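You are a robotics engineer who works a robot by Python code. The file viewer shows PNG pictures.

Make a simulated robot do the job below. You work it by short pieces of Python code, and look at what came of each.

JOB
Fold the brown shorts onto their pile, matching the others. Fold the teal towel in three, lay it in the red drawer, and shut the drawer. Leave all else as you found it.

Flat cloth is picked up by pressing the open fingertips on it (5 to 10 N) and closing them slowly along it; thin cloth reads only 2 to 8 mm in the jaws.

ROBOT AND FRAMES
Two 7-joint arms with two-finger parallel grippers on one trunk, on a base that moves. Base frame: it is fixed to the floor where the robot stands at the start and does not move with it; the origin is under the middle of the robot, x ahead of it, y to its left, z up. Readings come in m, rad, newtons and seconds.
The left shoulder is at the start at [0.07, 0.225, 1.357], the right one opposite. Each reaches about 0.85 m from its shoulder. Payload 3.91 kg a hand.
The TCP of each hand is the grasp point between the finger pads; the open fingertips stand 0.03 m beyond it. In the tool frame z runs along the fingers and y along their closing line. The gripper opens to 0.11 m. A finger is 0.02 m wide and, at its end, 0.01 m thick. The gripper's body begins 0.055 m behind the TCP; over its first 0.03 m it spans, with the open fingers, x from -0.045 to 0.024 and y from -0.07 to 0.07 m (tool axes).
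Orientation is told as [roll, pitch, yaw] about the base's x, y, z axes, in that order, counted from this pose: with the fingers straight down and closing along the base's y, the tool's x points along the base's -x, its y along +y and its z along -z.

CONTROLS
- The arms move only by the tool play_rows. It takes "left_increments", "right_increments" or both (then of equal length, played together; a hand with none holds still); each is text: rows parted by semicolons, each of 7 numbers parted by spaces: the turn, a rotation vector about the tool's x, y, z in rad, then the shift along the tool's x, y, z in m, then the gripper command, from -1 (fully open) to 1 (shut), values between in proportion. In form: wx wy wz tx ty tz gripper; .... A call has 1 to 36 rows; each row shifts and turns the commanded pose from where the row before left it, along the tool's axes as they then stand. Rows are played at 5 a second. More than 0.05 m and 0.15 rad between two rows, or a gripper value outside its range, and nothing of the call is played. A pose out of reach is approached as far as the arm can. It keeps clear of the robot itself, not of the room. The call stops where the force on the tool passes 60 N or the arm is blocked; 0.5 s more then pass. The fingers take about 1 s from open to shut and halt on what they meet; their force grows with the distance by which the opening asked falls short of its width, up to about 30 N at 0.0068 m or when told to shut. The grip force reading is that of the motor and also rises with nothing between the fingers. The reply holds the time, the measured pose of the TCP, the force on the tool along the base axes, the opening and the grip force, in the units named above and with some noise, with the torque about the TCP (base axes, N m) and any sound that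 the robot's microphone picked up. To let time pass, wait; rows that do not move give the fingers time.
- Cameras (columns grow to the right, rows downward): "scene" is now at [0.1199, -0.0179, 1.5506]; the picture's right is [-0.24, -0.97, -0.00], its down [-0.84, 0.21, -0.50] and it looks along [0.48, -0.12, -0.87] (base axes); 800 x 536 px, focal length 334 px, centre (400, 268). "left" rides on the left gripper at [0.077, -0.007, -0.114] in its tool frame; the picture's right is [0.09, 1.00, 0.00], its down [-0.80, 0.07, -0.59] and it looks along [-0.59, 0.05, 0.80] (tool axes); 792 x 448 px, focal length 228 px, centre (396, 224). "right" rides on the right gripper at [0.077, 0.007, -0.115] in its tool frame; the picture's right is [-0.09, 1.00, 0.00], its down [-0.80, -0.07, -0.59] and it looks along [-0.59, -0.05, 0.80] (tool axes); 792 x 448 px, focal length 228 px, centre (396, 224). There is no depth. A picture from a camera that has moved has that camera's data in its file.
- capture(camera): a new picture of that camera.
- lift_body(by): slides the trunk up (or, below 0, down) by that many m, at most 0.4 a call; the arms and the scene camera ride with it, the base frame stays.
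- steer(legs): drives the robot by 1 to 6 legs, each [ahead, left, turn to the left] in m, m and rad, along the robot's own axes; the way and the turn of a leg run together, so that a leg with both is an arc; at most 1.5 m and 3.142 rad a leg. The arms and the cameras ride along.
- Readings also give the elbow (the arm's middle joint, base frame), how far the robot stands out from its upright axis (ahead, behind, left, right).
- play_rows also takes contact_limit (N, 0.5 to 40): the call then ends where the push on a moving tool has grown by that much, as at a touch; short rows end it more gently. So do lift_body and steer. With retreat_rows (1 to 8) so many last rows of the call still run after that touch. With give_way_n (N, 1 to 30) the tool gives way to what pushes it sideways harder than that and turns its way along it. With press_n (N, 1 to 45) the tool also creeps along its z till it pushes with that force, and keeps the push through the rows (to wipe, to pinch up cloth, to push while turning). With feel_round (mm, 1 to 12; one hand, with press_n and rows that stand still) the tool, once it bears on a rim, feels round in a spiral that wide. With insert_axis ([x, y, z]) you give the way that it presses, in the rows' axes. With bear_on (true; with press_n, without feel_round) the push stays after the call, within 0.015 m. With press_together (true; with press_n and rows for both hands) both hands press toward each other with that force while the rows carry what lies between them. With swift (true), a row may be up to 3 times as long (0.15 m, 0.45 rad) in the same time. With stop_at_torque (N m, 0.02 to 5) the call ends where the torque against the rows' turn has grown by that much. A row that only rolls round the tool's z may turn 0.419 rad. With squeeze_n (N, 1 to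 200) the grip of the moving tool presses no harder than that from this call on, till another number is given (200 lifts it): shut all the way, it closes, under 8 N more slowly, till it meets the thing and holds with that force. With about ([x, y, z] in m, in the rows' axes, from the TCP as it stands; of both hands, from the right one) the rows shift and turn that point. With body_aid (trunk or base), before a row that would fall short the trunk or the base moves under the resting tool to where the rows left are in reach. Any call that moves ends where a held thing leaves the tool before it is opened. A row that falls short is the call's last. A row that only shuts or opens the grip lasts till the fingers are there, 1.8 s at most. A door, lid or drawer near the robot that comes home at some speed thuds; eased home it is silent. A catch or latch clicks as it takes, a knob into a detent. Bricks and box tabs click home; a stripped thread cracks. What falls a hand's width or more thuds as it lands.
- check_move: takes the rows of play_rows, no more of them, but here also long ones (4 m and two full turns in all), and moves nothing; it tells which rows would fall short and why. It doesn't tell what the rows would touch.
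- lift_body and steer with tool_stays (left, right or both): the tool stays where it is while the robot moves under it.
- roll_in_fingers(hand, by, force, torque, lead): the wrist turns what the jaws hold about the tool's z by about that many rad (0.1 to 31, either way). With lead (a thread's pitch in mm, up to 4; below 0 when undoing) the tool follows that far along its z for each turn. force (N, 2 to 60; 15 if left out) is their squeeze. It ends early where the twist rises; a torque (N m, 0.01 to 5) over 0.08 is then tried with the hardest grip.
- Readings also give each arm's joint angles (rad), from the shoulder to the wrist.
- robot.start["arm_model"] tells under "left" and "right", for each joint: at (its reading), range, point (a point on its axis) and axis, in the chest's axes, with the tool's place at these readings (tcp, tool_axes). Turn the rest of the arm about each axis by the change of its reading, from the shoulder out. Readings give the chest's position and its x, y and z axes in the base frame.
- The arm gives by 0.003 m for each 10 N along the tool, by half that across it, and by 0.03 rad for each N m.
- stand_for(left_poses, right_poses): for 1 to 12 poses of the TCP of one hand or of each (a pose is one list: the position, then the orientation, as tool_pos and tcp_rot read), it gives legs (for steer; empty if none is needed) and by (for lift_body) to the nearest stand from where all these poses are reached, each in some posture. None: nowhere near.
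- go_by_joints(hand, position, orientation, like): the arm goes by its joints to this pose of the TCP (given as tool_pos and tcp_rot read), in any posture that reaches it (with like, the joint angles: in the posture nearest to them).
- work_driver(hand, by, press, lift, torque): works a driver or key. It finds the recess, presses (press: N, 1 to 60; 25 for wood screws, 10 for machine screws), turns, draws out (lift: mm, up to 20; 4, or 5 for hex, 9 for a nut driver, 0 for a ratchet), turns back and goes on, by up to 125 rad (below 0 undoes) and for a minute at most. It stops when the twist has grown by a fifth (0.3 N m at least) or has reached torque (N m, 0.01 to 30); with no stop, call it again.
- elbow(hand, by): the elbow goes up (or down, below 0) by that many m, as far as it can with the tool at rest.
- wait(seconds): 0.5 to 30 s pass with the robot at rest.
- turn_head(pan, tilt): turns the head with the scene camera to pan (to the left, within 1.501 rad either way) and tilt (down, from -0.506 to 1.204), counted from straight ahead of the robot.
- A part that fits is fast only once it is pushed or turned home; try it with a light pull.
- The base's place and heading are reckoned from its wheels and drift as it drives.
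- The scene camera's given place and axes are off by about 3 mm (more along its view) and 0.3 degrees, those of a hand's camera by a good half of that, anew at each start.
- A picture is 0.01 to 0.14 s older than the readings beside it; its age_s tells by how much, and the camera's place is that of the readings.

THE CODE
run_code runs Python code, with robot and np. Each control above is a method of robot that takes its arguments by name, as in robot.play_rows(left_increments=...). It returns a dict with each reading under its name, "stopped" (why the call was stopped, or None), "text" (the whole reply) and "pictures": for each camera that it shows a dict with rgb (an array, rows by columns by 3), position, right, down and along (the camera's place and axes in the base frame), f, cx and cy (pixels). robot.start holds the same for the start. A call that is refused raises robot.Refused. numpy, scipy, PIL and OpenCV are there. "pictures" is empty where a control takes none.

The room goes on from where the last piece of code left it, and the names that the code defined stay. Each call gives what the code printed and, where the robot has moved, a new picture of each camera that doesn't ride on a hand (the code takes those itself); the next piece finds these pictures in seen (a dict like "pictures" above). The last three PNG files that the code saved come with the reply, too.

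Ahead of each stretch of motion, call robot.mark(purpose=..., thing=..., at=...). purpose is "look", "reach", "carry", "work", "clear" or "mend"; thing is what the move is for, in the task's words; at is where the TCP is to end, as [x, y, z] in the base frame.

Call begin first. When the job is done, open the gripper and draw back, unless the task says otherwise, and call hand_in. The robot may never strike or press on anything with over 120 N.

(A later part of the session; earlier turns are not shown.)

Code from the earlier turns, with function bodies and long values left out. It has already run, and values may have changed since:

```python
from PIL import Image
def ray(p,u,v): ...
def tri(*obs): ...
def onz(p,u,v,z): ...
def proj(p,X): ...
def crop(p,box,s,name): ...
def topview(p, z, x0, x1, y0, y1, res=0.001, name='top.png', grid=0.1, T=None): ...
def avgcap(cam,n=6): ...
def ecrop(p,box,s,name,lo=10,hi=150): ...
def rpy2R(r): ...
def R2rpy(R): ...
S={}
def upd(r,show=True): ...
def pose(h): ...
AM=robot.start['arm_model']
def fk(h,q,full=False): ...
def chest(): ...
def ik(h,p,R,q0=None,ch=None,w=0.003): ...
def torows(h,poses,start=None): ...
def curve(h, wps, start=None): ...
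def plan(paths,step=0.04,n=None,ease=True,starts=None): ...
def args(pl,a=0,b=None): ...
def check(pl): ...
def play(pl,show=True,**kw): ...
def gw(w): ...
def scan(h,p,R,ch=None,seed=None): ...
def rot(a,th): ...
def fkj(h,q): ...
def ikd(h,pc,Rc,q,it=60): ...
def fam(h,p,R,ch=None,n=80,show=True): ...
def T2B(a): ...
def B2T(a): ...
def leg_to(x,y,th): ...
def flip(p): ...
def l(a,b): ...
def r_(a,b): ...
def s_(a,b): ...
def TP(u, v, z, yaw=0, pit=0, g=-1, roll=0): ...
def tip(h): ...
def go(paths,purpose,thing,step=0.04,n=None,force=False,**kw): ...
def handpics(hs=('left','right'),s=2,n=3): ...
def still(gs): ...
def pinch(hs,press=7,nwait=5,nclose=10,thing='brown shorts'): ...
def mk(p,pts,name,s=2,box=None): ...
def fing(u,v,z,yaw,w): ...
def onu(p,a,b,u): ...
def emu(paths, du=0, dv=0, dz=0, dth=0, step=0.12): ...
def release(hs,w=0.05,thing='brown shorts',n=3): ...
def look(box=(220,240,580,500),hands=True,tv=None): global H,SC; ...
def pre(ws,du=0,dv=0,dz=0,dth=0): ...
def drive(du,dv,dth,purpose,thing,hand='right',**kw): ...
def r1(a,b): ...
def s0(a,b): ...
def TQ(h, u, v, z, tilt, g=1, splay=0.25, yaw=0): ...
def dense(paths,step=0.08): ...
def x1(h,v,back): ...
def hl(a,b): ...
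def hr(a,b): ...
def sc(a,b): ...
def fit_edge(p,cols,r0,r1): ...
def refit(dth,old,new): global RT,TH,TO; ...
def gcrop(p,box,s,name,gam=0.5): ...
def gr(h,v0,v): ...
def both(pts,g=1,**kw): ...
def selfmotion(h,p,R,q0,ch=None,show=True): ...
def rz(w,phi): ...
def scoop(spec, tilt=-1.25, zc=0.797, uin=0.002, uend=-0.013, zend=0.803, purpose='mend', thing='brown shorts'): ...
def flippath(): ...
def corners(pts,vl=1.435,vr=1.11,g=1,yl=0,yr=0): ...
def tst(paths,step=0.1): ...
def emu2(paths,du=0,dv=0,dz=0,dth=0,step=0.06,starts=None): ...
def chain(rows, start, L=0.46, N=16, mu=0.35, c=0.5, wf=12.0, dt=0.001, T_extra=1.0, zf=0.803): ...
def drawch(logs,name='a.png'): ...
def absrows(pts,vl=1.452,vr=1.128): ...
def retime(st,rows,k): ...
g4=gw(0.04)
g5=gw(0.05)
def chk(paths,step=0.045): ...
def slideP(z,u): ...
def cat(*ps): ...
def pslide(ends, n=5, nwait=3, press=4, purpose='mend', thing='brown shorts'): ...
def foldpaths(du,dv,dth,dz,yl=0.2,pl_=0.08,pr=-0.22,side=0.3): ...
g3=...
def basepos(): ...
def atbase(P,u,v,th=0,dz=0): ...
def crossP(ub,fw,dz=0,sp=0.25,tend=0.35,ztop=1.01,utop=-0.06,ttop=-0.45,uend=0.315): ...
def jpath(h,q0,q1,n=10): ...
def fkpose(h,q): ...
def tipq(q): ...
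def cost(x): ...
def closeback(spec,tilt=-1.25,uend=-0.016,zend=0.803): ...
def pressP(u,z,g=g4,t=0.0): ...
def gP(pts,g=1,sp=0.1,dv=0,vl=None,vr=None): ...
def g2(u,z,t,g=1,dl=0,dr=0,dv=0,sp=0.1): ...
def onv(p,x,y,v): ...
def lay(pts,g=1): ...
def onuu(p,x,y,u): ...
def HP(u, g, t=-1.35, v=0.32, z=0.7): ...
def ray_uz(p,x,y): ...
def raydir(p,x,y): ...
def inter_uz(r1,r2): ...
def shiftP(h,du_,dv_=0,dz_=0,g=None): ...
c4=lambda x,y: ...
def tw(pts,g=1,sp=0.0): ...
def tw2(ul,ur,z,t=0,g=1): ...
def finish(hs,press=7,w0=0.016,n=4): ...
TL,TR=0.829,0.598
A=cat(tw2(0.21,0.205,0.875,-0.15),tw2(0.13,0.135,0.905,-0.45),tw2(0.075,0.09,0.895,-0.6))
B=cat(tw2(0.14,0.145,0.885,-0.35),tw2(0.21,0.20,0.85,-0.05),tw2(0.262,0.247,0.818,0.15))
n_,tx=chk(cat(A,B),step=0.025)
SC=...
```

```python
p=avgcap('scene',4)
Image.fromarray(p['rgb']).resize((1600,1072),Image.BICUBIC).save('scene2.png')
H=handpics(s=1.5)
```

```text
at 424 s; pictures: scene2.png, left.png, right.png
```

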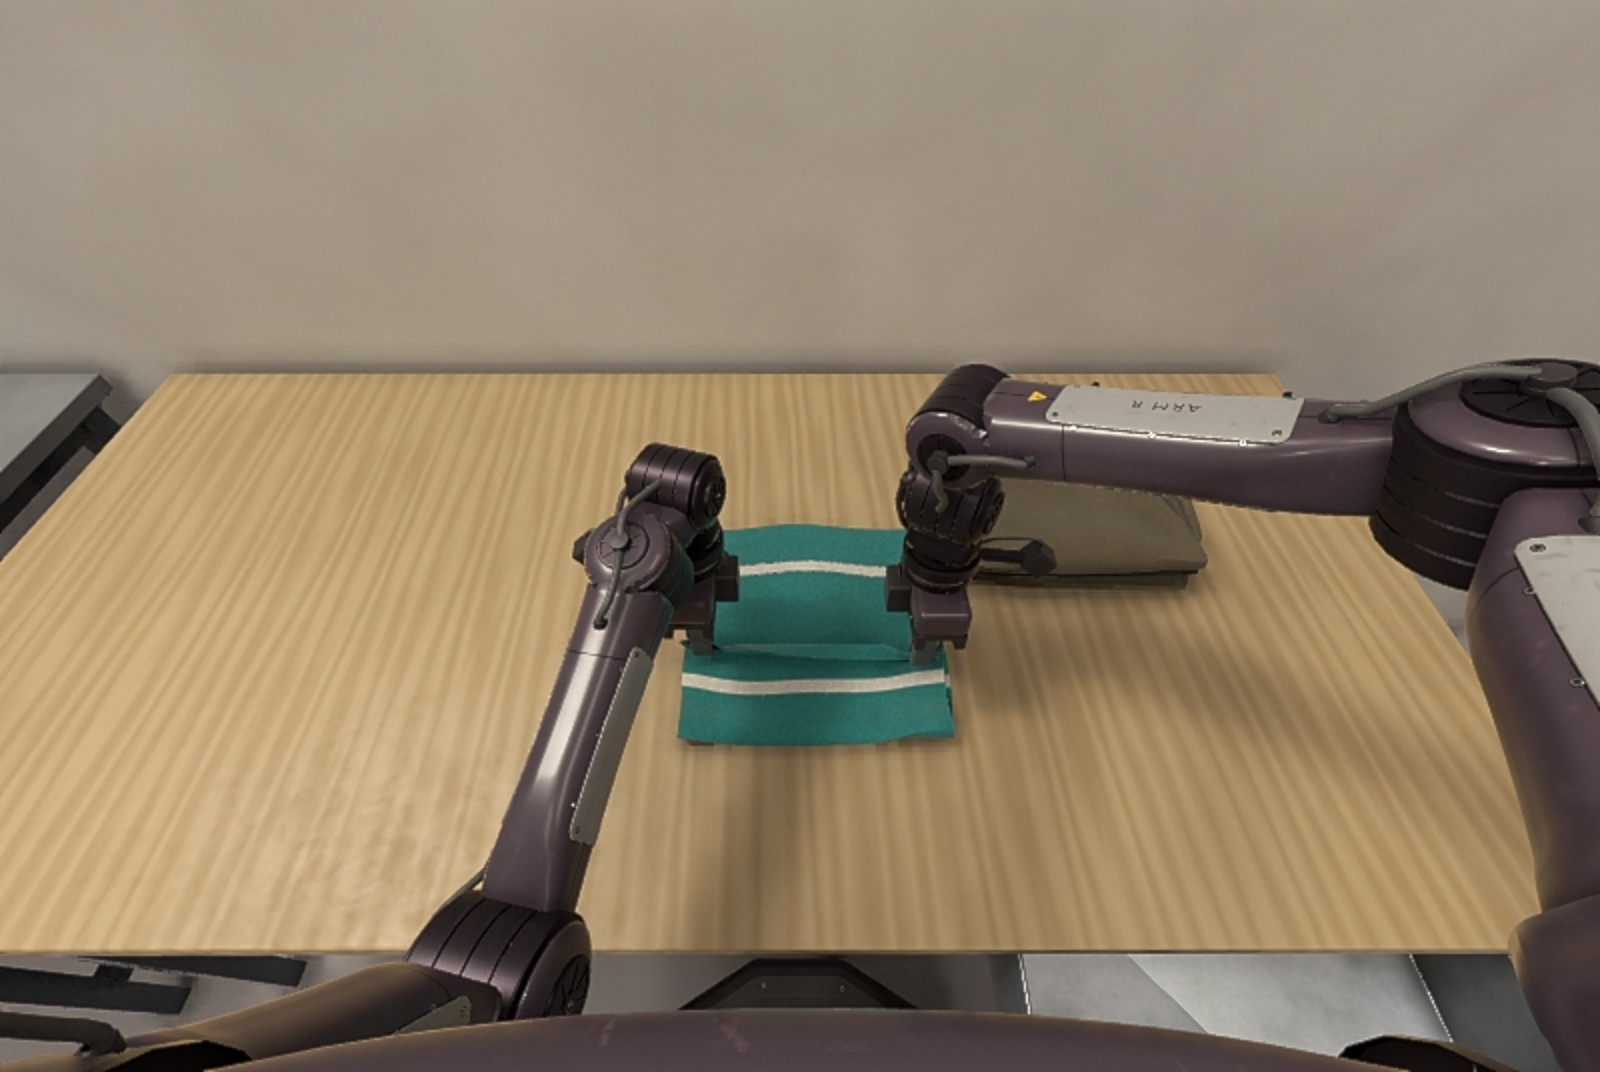

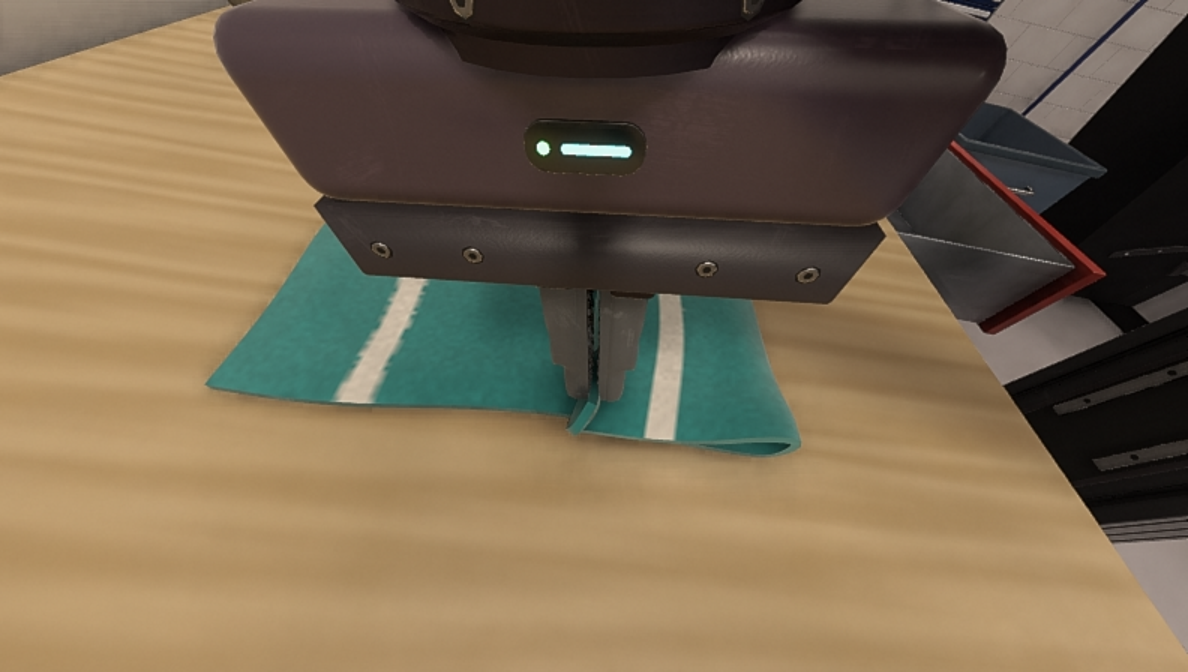

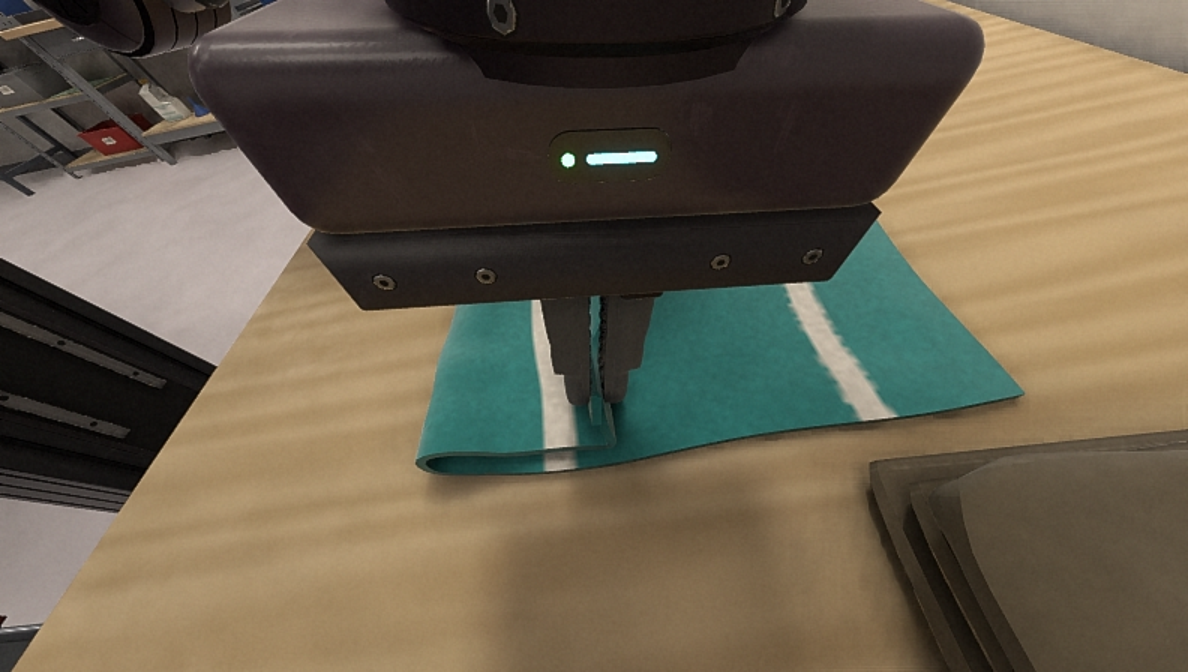

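```python
print(S['left_joint angles'],S['right_joint angles'])
for ur,t in [(0.11,-0.3),(0.11,-0.5),(0.11,-0.1),(0.10,-0.7),(0.12,-0.3)]:
    A=cat(tw2(0.215,0.21,0.875,t*0.2),tw2(0.155,0.16,0.905,t*0.7),tw2(ur,ur+0.015,0.897,t))
    B=cat(tw2(0.16,0.16,0.885,t*0.7),tw2(0.215,0.205,0.85,t*0.2),tw2(0.262,0.247,0.818,0.15))
    print(ur,t,chk(A,0.03));print('   ',chk(cat(A,B),0.03))
```

```text
[0.258, -0.136, -0.185, 1.525, -0.126, -1.95, -1.223] [1.482, 0.45, -1.92, 1.445, -1.25, 0.087, 0.997]
0.11 -0.3 (9, 'every row is in reach')
    (16, 'every row is in reach')
0.11 -0.5 (10, 'every row is in reach')
    (17, 'every row is in reach')
0.11 -0.1 (9, 'left hand would fall short: row 5, 6 (row 5: joint 6 at its end (1 is at the shoulder); short by 0.017 m and 0.017 rad; another posture of the arm reaches the last pose; with body_aid the robot looks for a place from which the rows are in reach)')
    (15, 'left hand would fall short: row 5, 6 (row 5: joint 6 at its end (1 is at the shoulder); short by 0.02 m and 0.017 rad; another posture of the arm reaches the last pose; with body_aid the robot looks for a place from which the rows are in reach)')
0.1 -0.7 (12, "left hand would fall short: row 11, 12 (row 11: the arm would meet the robot's body; short by 0.005 m and 0.017 rad; the last pose is in reach with the trunk moved by 0.05 m; with body_aid the robot looks for a place from which the rows are in reach)\nright hand would fall short: row 11, 12 (row 11: the arm would meet the robot's body; short by 0.005 m and 0.017 rad; the last pose is in reach with the trunk moved by 0.05 m; with body_aid the robot looks for a place from which the rows are in reach)")
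    (21, "left hand would fall short: row 10 (row 10: the arm would meet the robot's body; short by 0.006 m and 0.017 rad; another posture of the arm reaches the last pose; with body_aid the robot looks for a place from which the rows are in reach)\nright hand would fall short: row 10 (row 10: the arm would meet the robot's body; short by 0.005 m and 0.017 rad; another posture of the arm reaches the last pose; with body_aid the robot looks for a place from which the rows are in reach)")
0.12 -0.3 (9, 'every row is in reach')
    (15, 'every row is in reach')
at 424 s; pictures: scene
```

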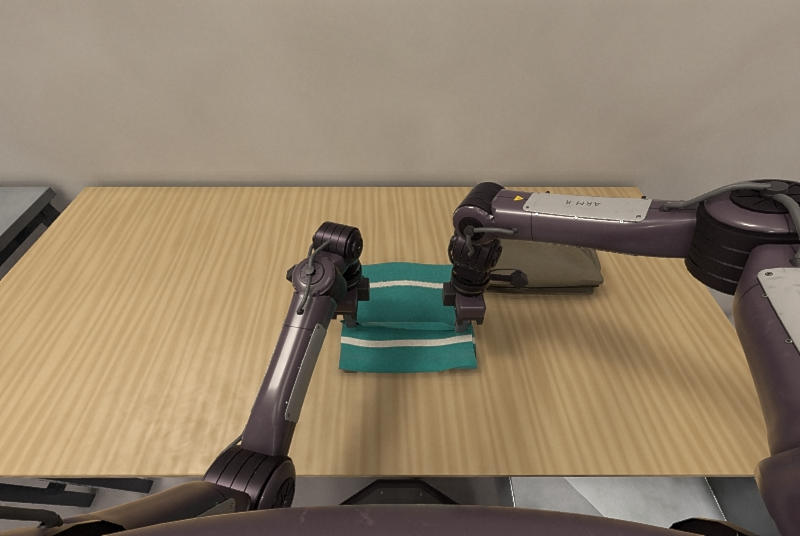

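```python
t=-0.4;ur=0.11
A=cat(tw2(0.215,0.21,0.875,t*0.2),tw2(0.155,0.16,0.905,t*0.7),tw2(ur,ur+0.012,0.897,t))
r=go(A,'mend','teal towel',step=0.03)
print(tip('left'),tip('right'))
H=handpics(s=1.5)
```

```text
CHECK 9 rows: every row is in reach
t 425.8 stopped None
  left [0.7314, 0.3238, 0.9242] [0.396, -0.004, -1.74] F [-2.2, -1.4, 0.4] w 0.0026 gf 30.0 q [-0.269, 0.543, -0.613, 2.491, -0.262, -1.656, -0.517] elb [0.49, 0.638, 0.998]
  right [0.7061, 0.093, 0.9244] [-0.393, 0.002, 1.414] F [0.9, 2.8, -0.7] w 0.0041 gf 29.6 q [1.703, 0.583, -2.093, 2.459, -1.297, -0.653, 1.834] elb [0.675, -0.149, 1.28]
  ["left joints allow a turn about the tool's z of: [2.793, -1.571]", "right joints allow a turn about the tool's z of: [1.222, -5.061]"]
[0.10958785 0.82913232 0.89652188] [0.12159264 0.59746307 0.89668713]
at 426 s; pictures: scene, left.png, right.png
```

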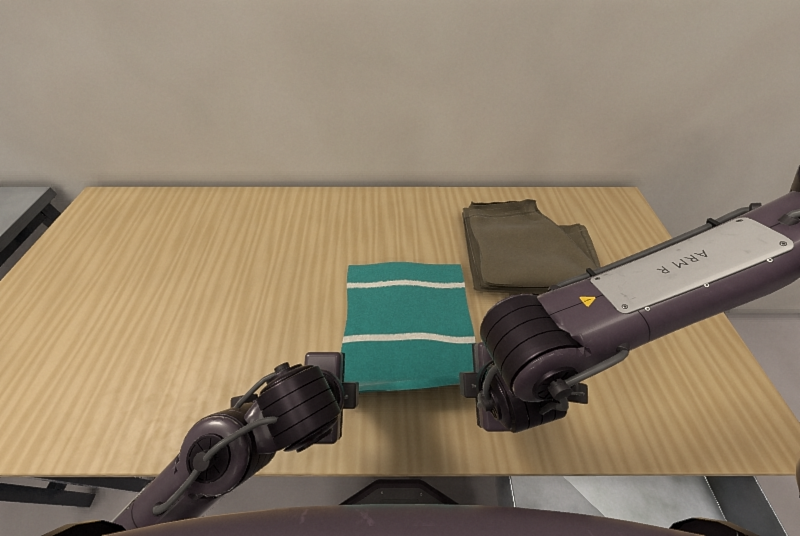

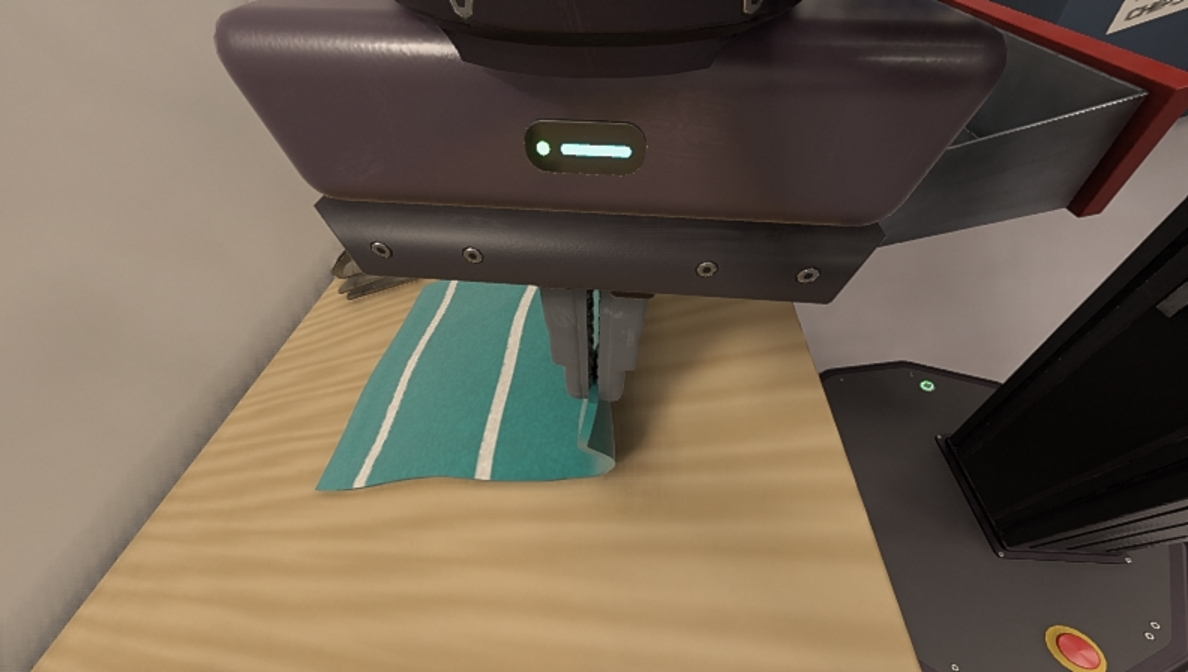

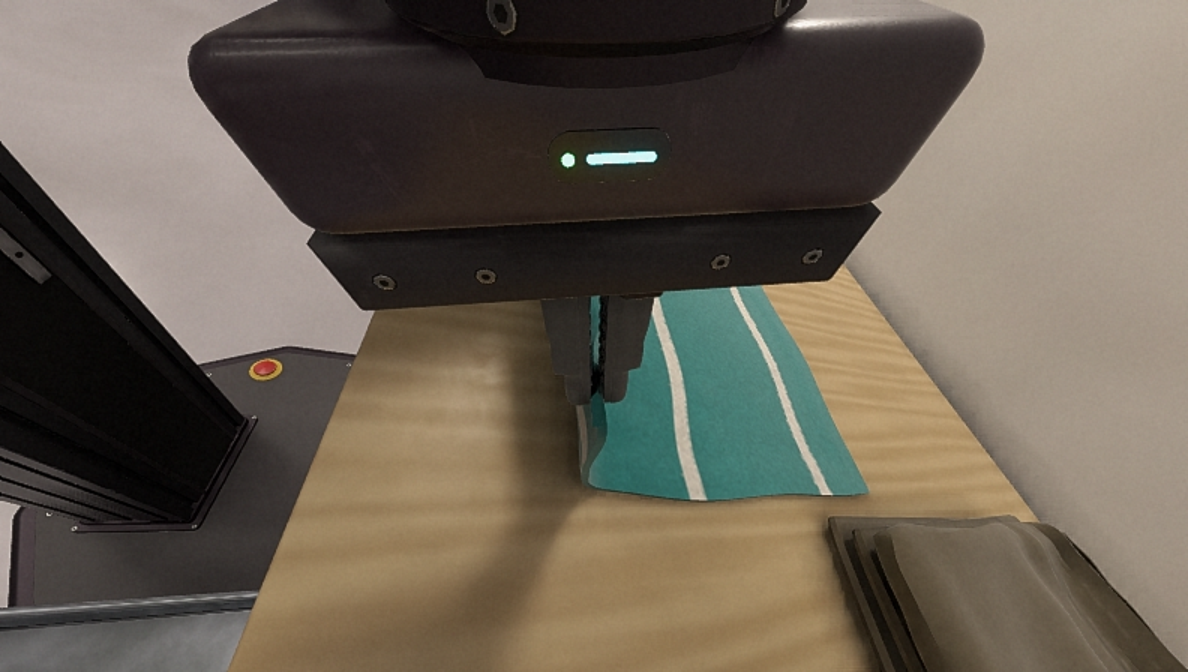

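```python
p=avgcap('scene',6)
topview(p,0.803,0.0,0.55,0.5,0.95,res=0.0005,name='top.png',grid=0.05,T=T2B)
ecrop(p,(440,180,620,310),7,'sh.png',10,170)
ecrop(p,(300,240,510,430),5,'tw.png',10,220)
```

```text
at 426 s; pictures: top.png, sh.png, tw.png
```

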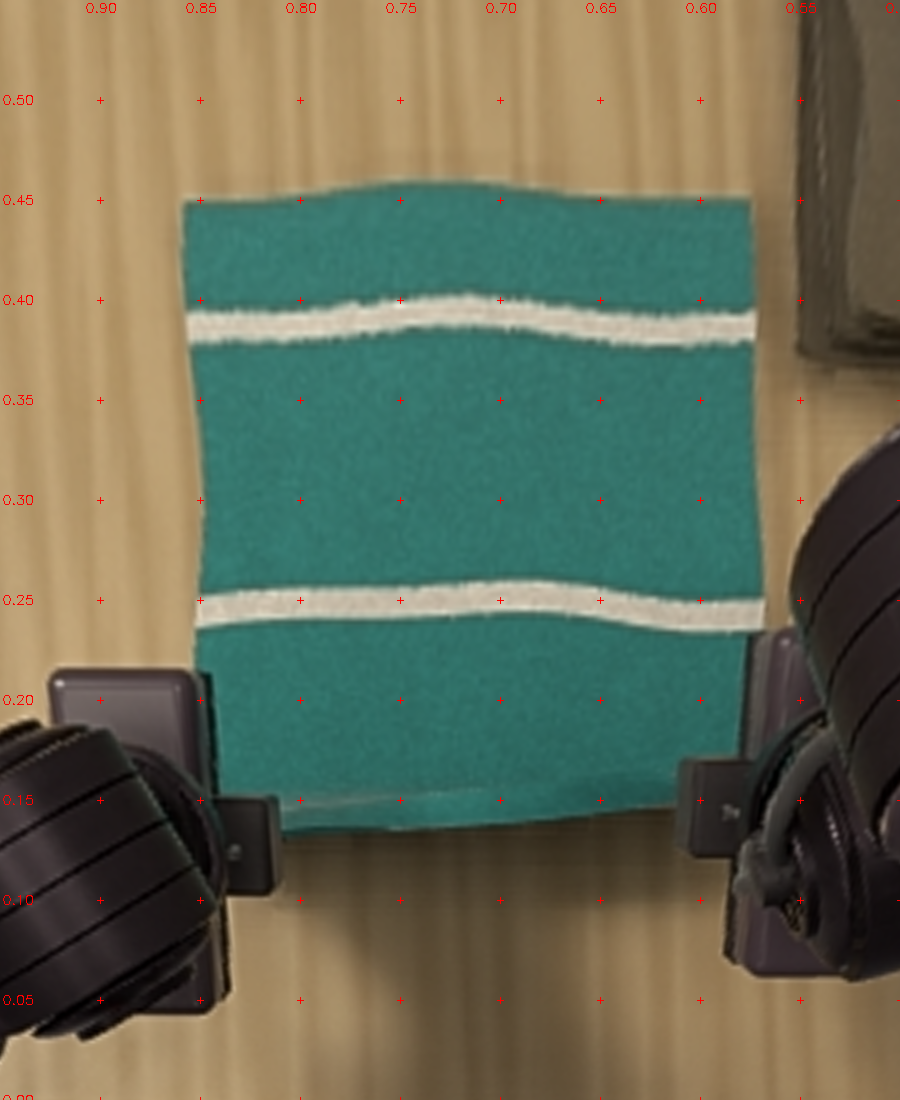

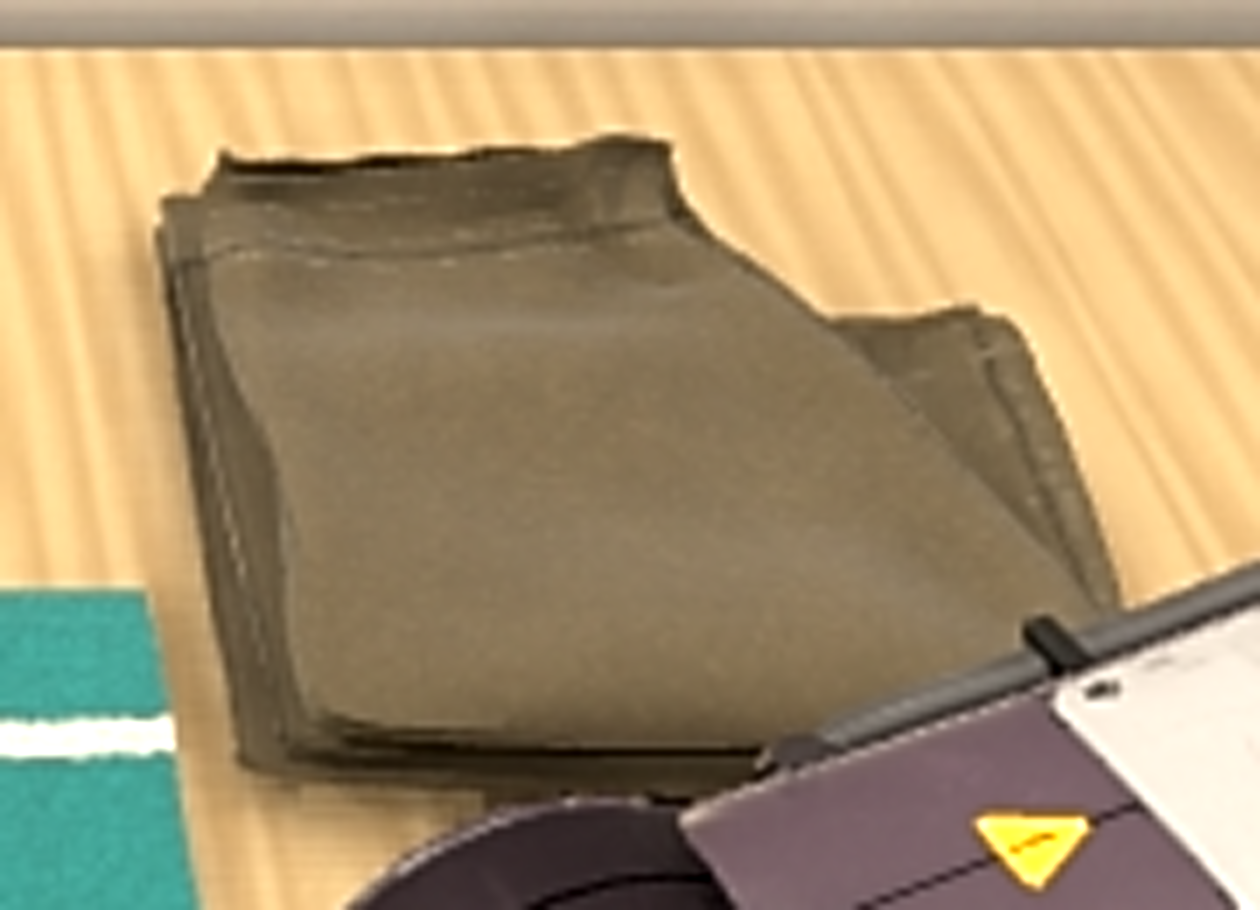

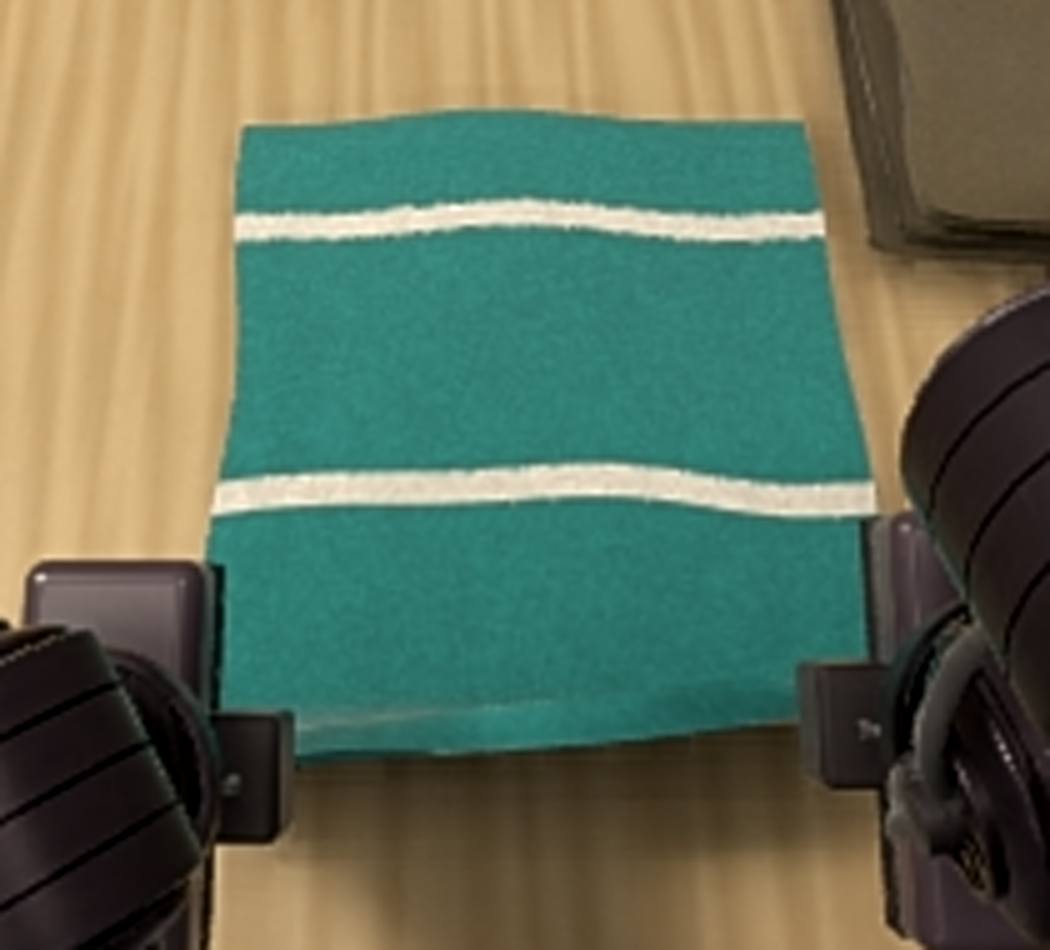

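```python
B=cat(tw2(0.16,0.158,0.882,-0.28),tw2(0.215,0.203,0.848,-0.05),tw2(0.26,0.245,0.818,0.15))
r=go(B,'mend','teal towel',step=0.025)
print(tip('left'),tip('right'))
H=handpics(s=1.5)
p=avgcap('scene',4)
topview(p,0.808,0.05,0.5,0.5,0.95,res=0.0005,name='top.png',grid=0.05,T=T2B);
```

```text
CHECK 10 rows: every row is in reach
t 428.4 stopped None
  left [0.8957, 0.2971, 0.8485] [-0.143, 0.002, -1.731] F [-1.9, -3.0, -0.1] w 0.0026 gf 29.9 q [0.209, -0.134, -0.187, 1.585, -0.162, -1.958, -1.194] elb [0.592, 0.429, 0.97]
  right [0.8432, 0.071, 0.8477] [0.141, -0.002, 1.409] F [0.0, 2.2, -0.7] w 0.0041 gf 30.3 q [1.564, 0.452, -2.049, 1.541, -1.154, 0.131, 1.084] elb [0.699, -0.117, 1.245]
  ["left joints allow a turn about the tool's z of: [0.175, -0.698]", "right joints allow a turn about the tool's z of: [2.094, -4.363]"]
[0.26019705 0.82941692 0.81880627] [0.24474129 0.59782765 0.81799778]
at 428 s; pictures: scene, left.png, right.png, top.png
```

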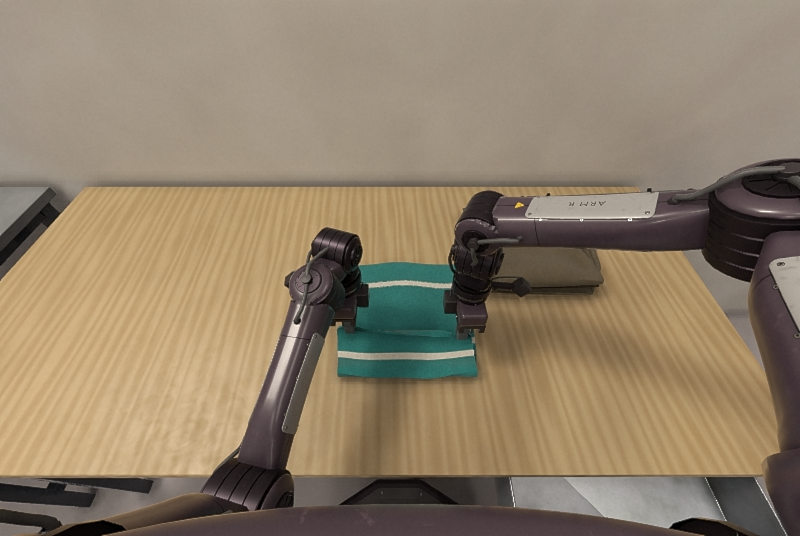

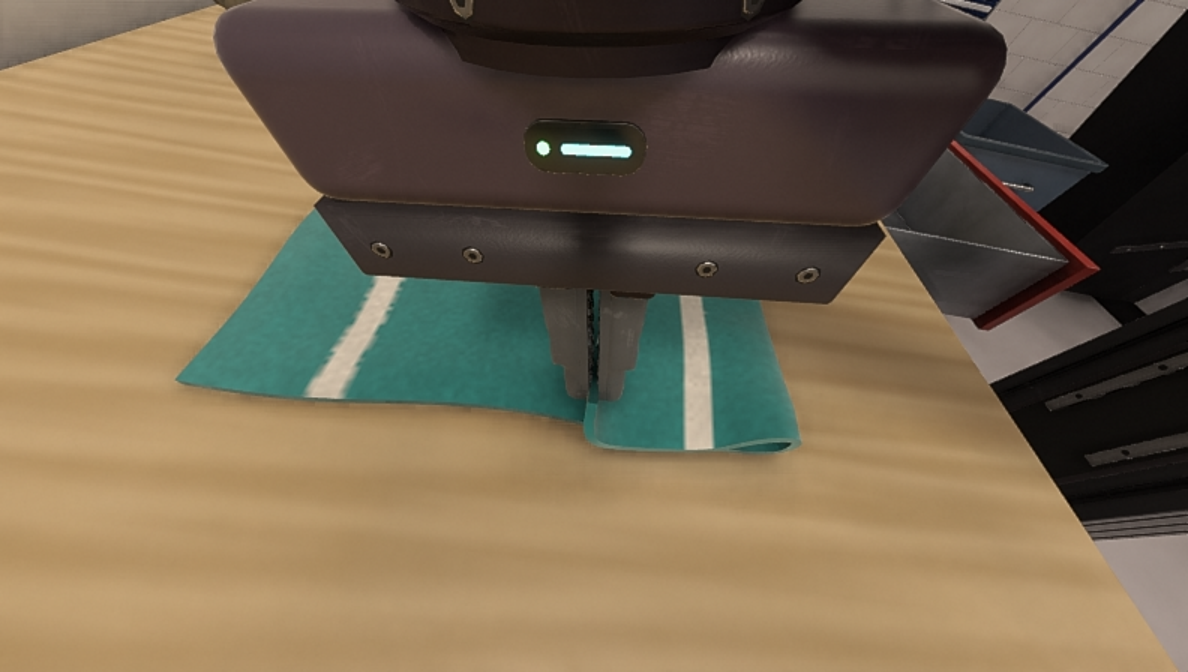

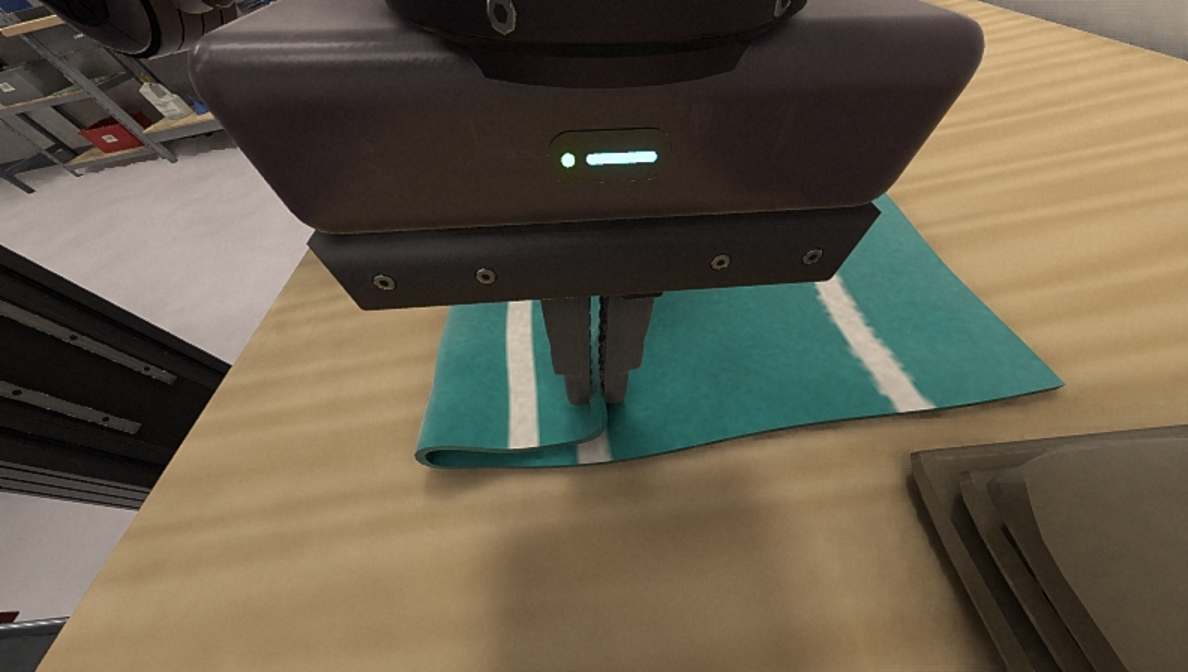

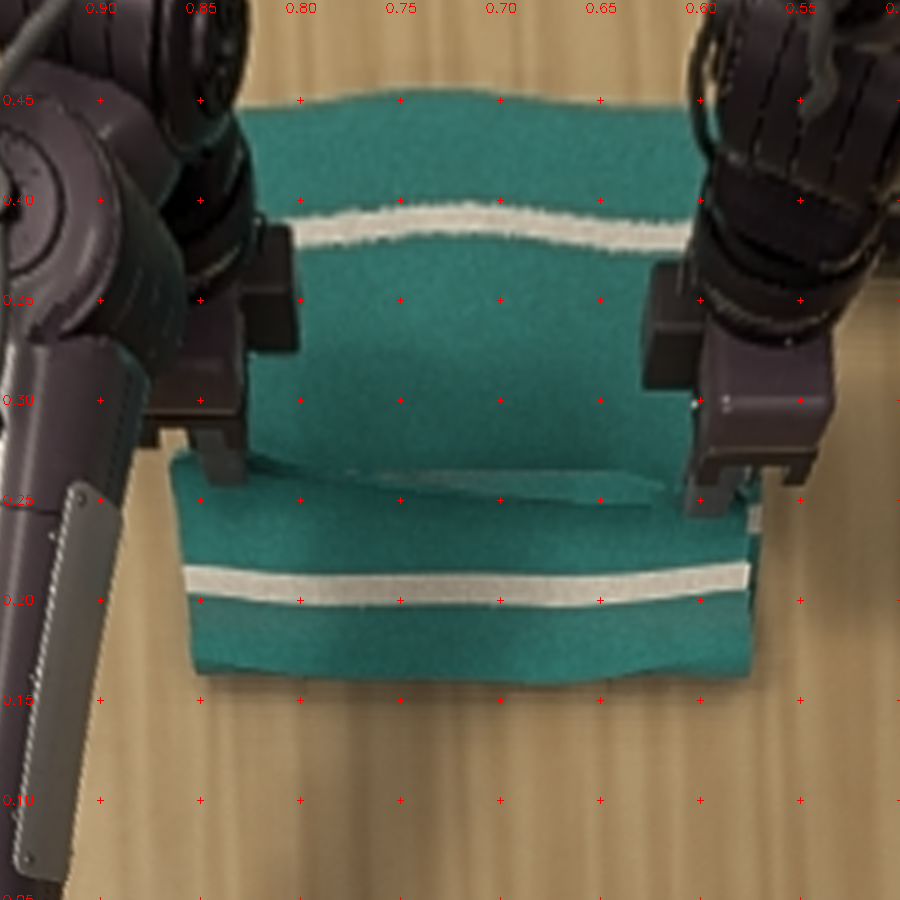

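```python
P1={'left':[TQ('left',0.264,TL,0.816,0.15,1,splay=0.0)],'right':[TQ('right',0.252,TR,0.816,0.6,1,splay=0.0)]}
r=go(P1,'work','teal towel',step=0.03,show=False)
release(['left','right'],0.03,thing='teal towel')
g3_=gw(0.03)
P2={'left':[TQ('left',0.30,TL,0.816,0.15,g3_,splay=0.0),TQ('left',0.335,TL,0.817,0.1,g3_,splay=0.0)],
    'right':[TQ('right',0.29,TR,0.822,0.45,g3_,splay=0.0),TQ('right',0.335,TR,0.818,0.15,g3_,splay=0.0)]}
r=go(P2,'work','teal towel',step=0.02)
H=handpics(s=1.5)
p=avgcap('scene',4)
topview(p,0.808,0.05,0.5,0.5,0.95,res=0.0005,name='top.png',grid=0.05,T=T2B);
```

```text
CHECK 8 rows: every row is in reach
[('left', 0.0296), ('right', 0.0293)] None
CHECK 10 rows: every row is in reach
t 434.6 stopped None
  left [0.9688, 0.2852, 0.8472] [-0.096, -0.005, -1.731] F [-1.6, 0.9, -0.1] w 0.0296 gf 0.1 q [0.429, -0.141, -0.145, 1.306, -0.164, -1.843, -1.213] elb [0.651, 0.418, 0.994]
  right [0.9305, 0.0565, 0.8465] [0.15, 0.002, 1.407] F [-0.5, -1.2, -0.2] w 0.0302 gf 0.1 q [1.583, 0.216, -2.185, 1.086, -1.114, 0.396, 0.913] elb [0.729, -0.055, 1.247]
  ["left joints allow a turn about the tool's z of: [0.698, -0.873]", "right joints allow a turn about the tool's z of: [2.269, -4.189]"]
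at 435 s; pictures: scene, left.png, right.png, top.png
```

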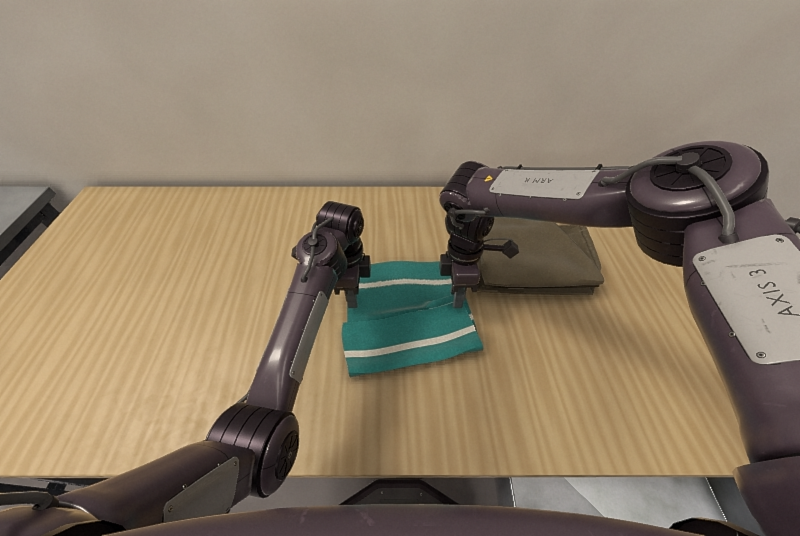

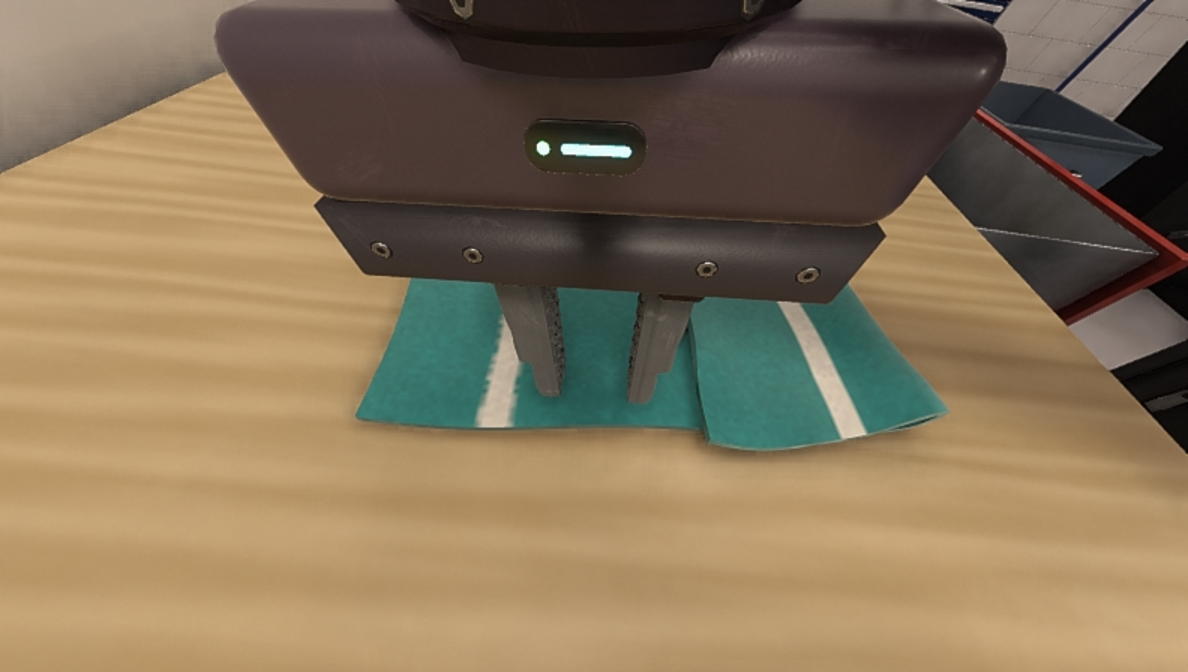

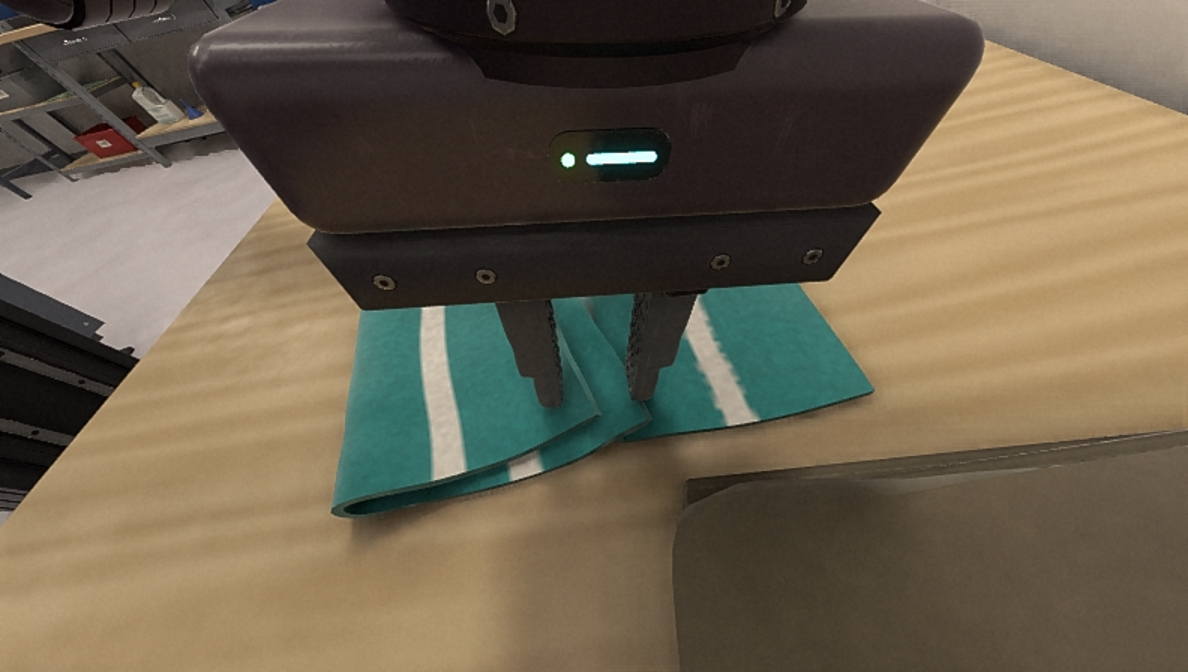

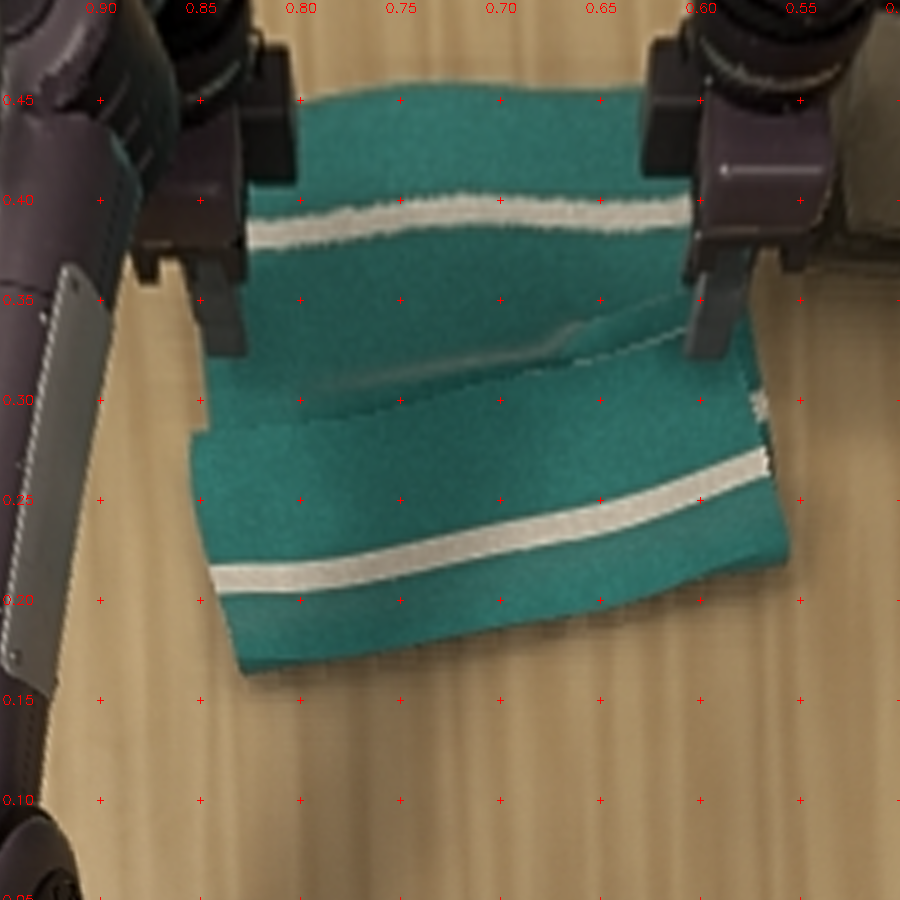

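```python
L,R_=H['left'],H['right']
for n,pp,xy,z in [('L far corner',L,(357,415),0.803),('L flap corner',L,(710,442),0.808),('L fold',L,(946,412),0.806),('L stripe',L,(495,426),0.803),
 ('R far corner',R_,(873,391),0.803),('R flap corner',R_,(598,413),0.818),('R fold',R_,(333,511),0.81),('R pleat',R_,(648,425),0.81),('R far edge in',R_,(815,300),0.803),('L far edge in',L,(400,305),0.803)]:
    print(n,B2T(onz(pp,xy[0]/1.5,xy[1]/1.5,z)).round(3))
print(g3,g4,g5,gw(0.05))
```

```text
L far corner [0.442 0.852 0.803]
L flap corner [0.277 0.846 0.808]
L fold [0.142 0.812 0.806]
L stripe [0.379 0.849 0.803]
R far corner [0.458 0.583 0.803]
R flap corner [0.334 0.585 0.818]
R fold [0.209 0.56  0.81 ]
R pleat [0.355 0.579 0.81 ]
R far edge in [0.459 0.639 0.803]
L far edge in [0.45  0.785 0.803]
0.4545454545454546 0.2727272727272727 0.09090909090909083 0.09090909090909083
at 435 s; pictures: none, as the robot has not moved
```

```python
TL,TR=0.827,0.607
P={'left':[TQ('left',0.34,TL,0.835,0.1,gw(0.035),splay=0.0),TQ('left',0.41,TL,0.838,0.0,g5,splay=0.0),TQ('left',0.435,TL,0.81,0.0,g5,splay=0.0)],
   'right':[TQ('right',0.335,0.598,0.85,0.1,gw(0.035),splay=0.0),TQ('right',0.42,TR,0.85,0.0,g5,splay=0.0),TQ('right',0.449,TR,0.81,0.0,g5,splay=0.0)]}
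print(chk(P,0.03))
# the later fold
al=0.19
def fw(s,z,t,g=1,FL=(0.158,0.826),FR=(0.214,0.558),al=al):
    e=np.array([np.cos(al),np.sin(al)]);n=np.array([-np.sin(al),np.cos(al)])
    c=(np.array(FL)+np.array(FR))/2+e*s
    return {'left':[TQ('left',*(c+0.11*n),z,t,g,splay=0.0,yaw=al)],'right':[TQ('right',*(c-0.11*n),z,t,g,splay=0.0,yaw=al)]}
F=cat(fw(0.255,0.84,-0.15),fw(0.2,0.885,-0.35),fw(0.14,0.905,-0.5),fw(0.08,0.865,-0.6),fw(0.035,0.825,-0.6))
print(chk(cat(P,F),0.03))
```

```text
(8, 'every row is in reach')
(20, 'right hand would fall short: row 7 (row 7: joint 3 at its end (1 is at the shoulder); short by 0.004 m and 0.0 rad; another posture of the arm reaches the last pose; with body_aid the robot looks for a place from which the rows are in reach)')
at 435 s; pictures: scene
```

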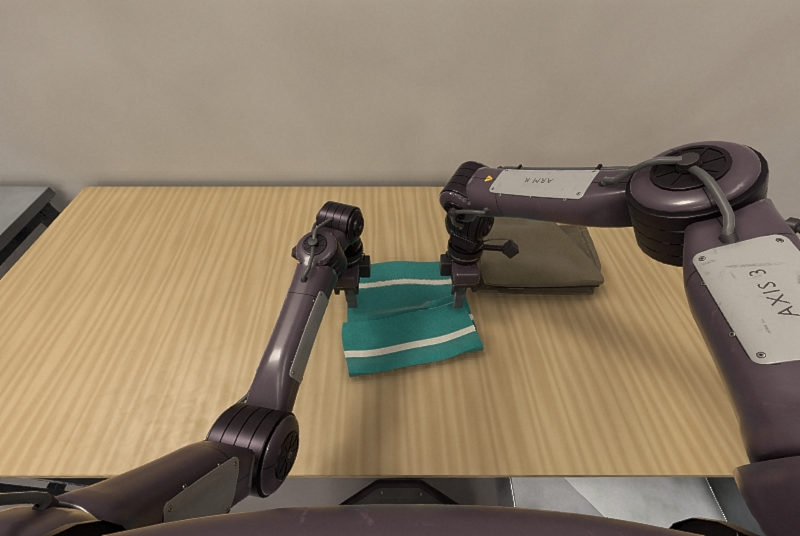

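```python
print(np.array(AM['right']['range']).round(2).tolist())
w=P['right'][-1]
selfmotion('right',*pose('right'),np.array(S['right_joint angles']))
fam('right',w[0],w[1]);
b=basepos()
for du in(0.04,0.07):
    print(du,chk(atbase(cat(P,F),b[0]+du,b[1]),0.03))
F2=cat(fw(0.25,0.84,-0.3),fw(0.2,0.885,-0.4),fw(0.14,0.905,-0.5),fw(0.08,0.865,-0.6),fw(0.035,0.825,-0.6))
print(chk(cat(P,F2),0.03))
```

```text
[[-1.15, 2.97], [-0.4, 2.57], [-2.57, 2.57], [0.03, 2.51], [-1.47, 1.47], [-2.01, 2.01], [-3.0, 3.0]]
  end 17 [ 1.74  0.09 -2.56  1.18 -0.74  0.62  1.19] [ 0.74 -0.02  1.29] max z 1.29
  end 24 [ 1.3   0.27 -1.58  0.89 -1.46 -0.07  0.62] [ 0.72 -0.06  1.18] max z 1.24
[ 1.23 -0.07 -0.42  0.03 -0.86 -1.08 -0.56] [0.73 0.03 1.17] 0.0
[ 1.05 -0.04 -0.25  0.34 -0.81 -1.3  -0.63] [0.71 0.01 1.12] 0.31
[ 0.84 -0.16 -0.12  0.65  0.21 -1.51 -1.59] [0.69 0.05 1.07] 0.24
[ 0.87 -0.09 -0.11  0.62 -0.37 -1.49 -1.07] [0.69 0.03 1.08] 0.31
[ 0.99 -0.26  0.02  0.4   0.76 -1.34 -2.12] [0.71 0.07 1.11] 0.15

0.04 (21, 'every row is in reach')
0.07 (21, 'every row is in reach')
(21, 'every row is in reach')
at 435 s; pictures: scene
```

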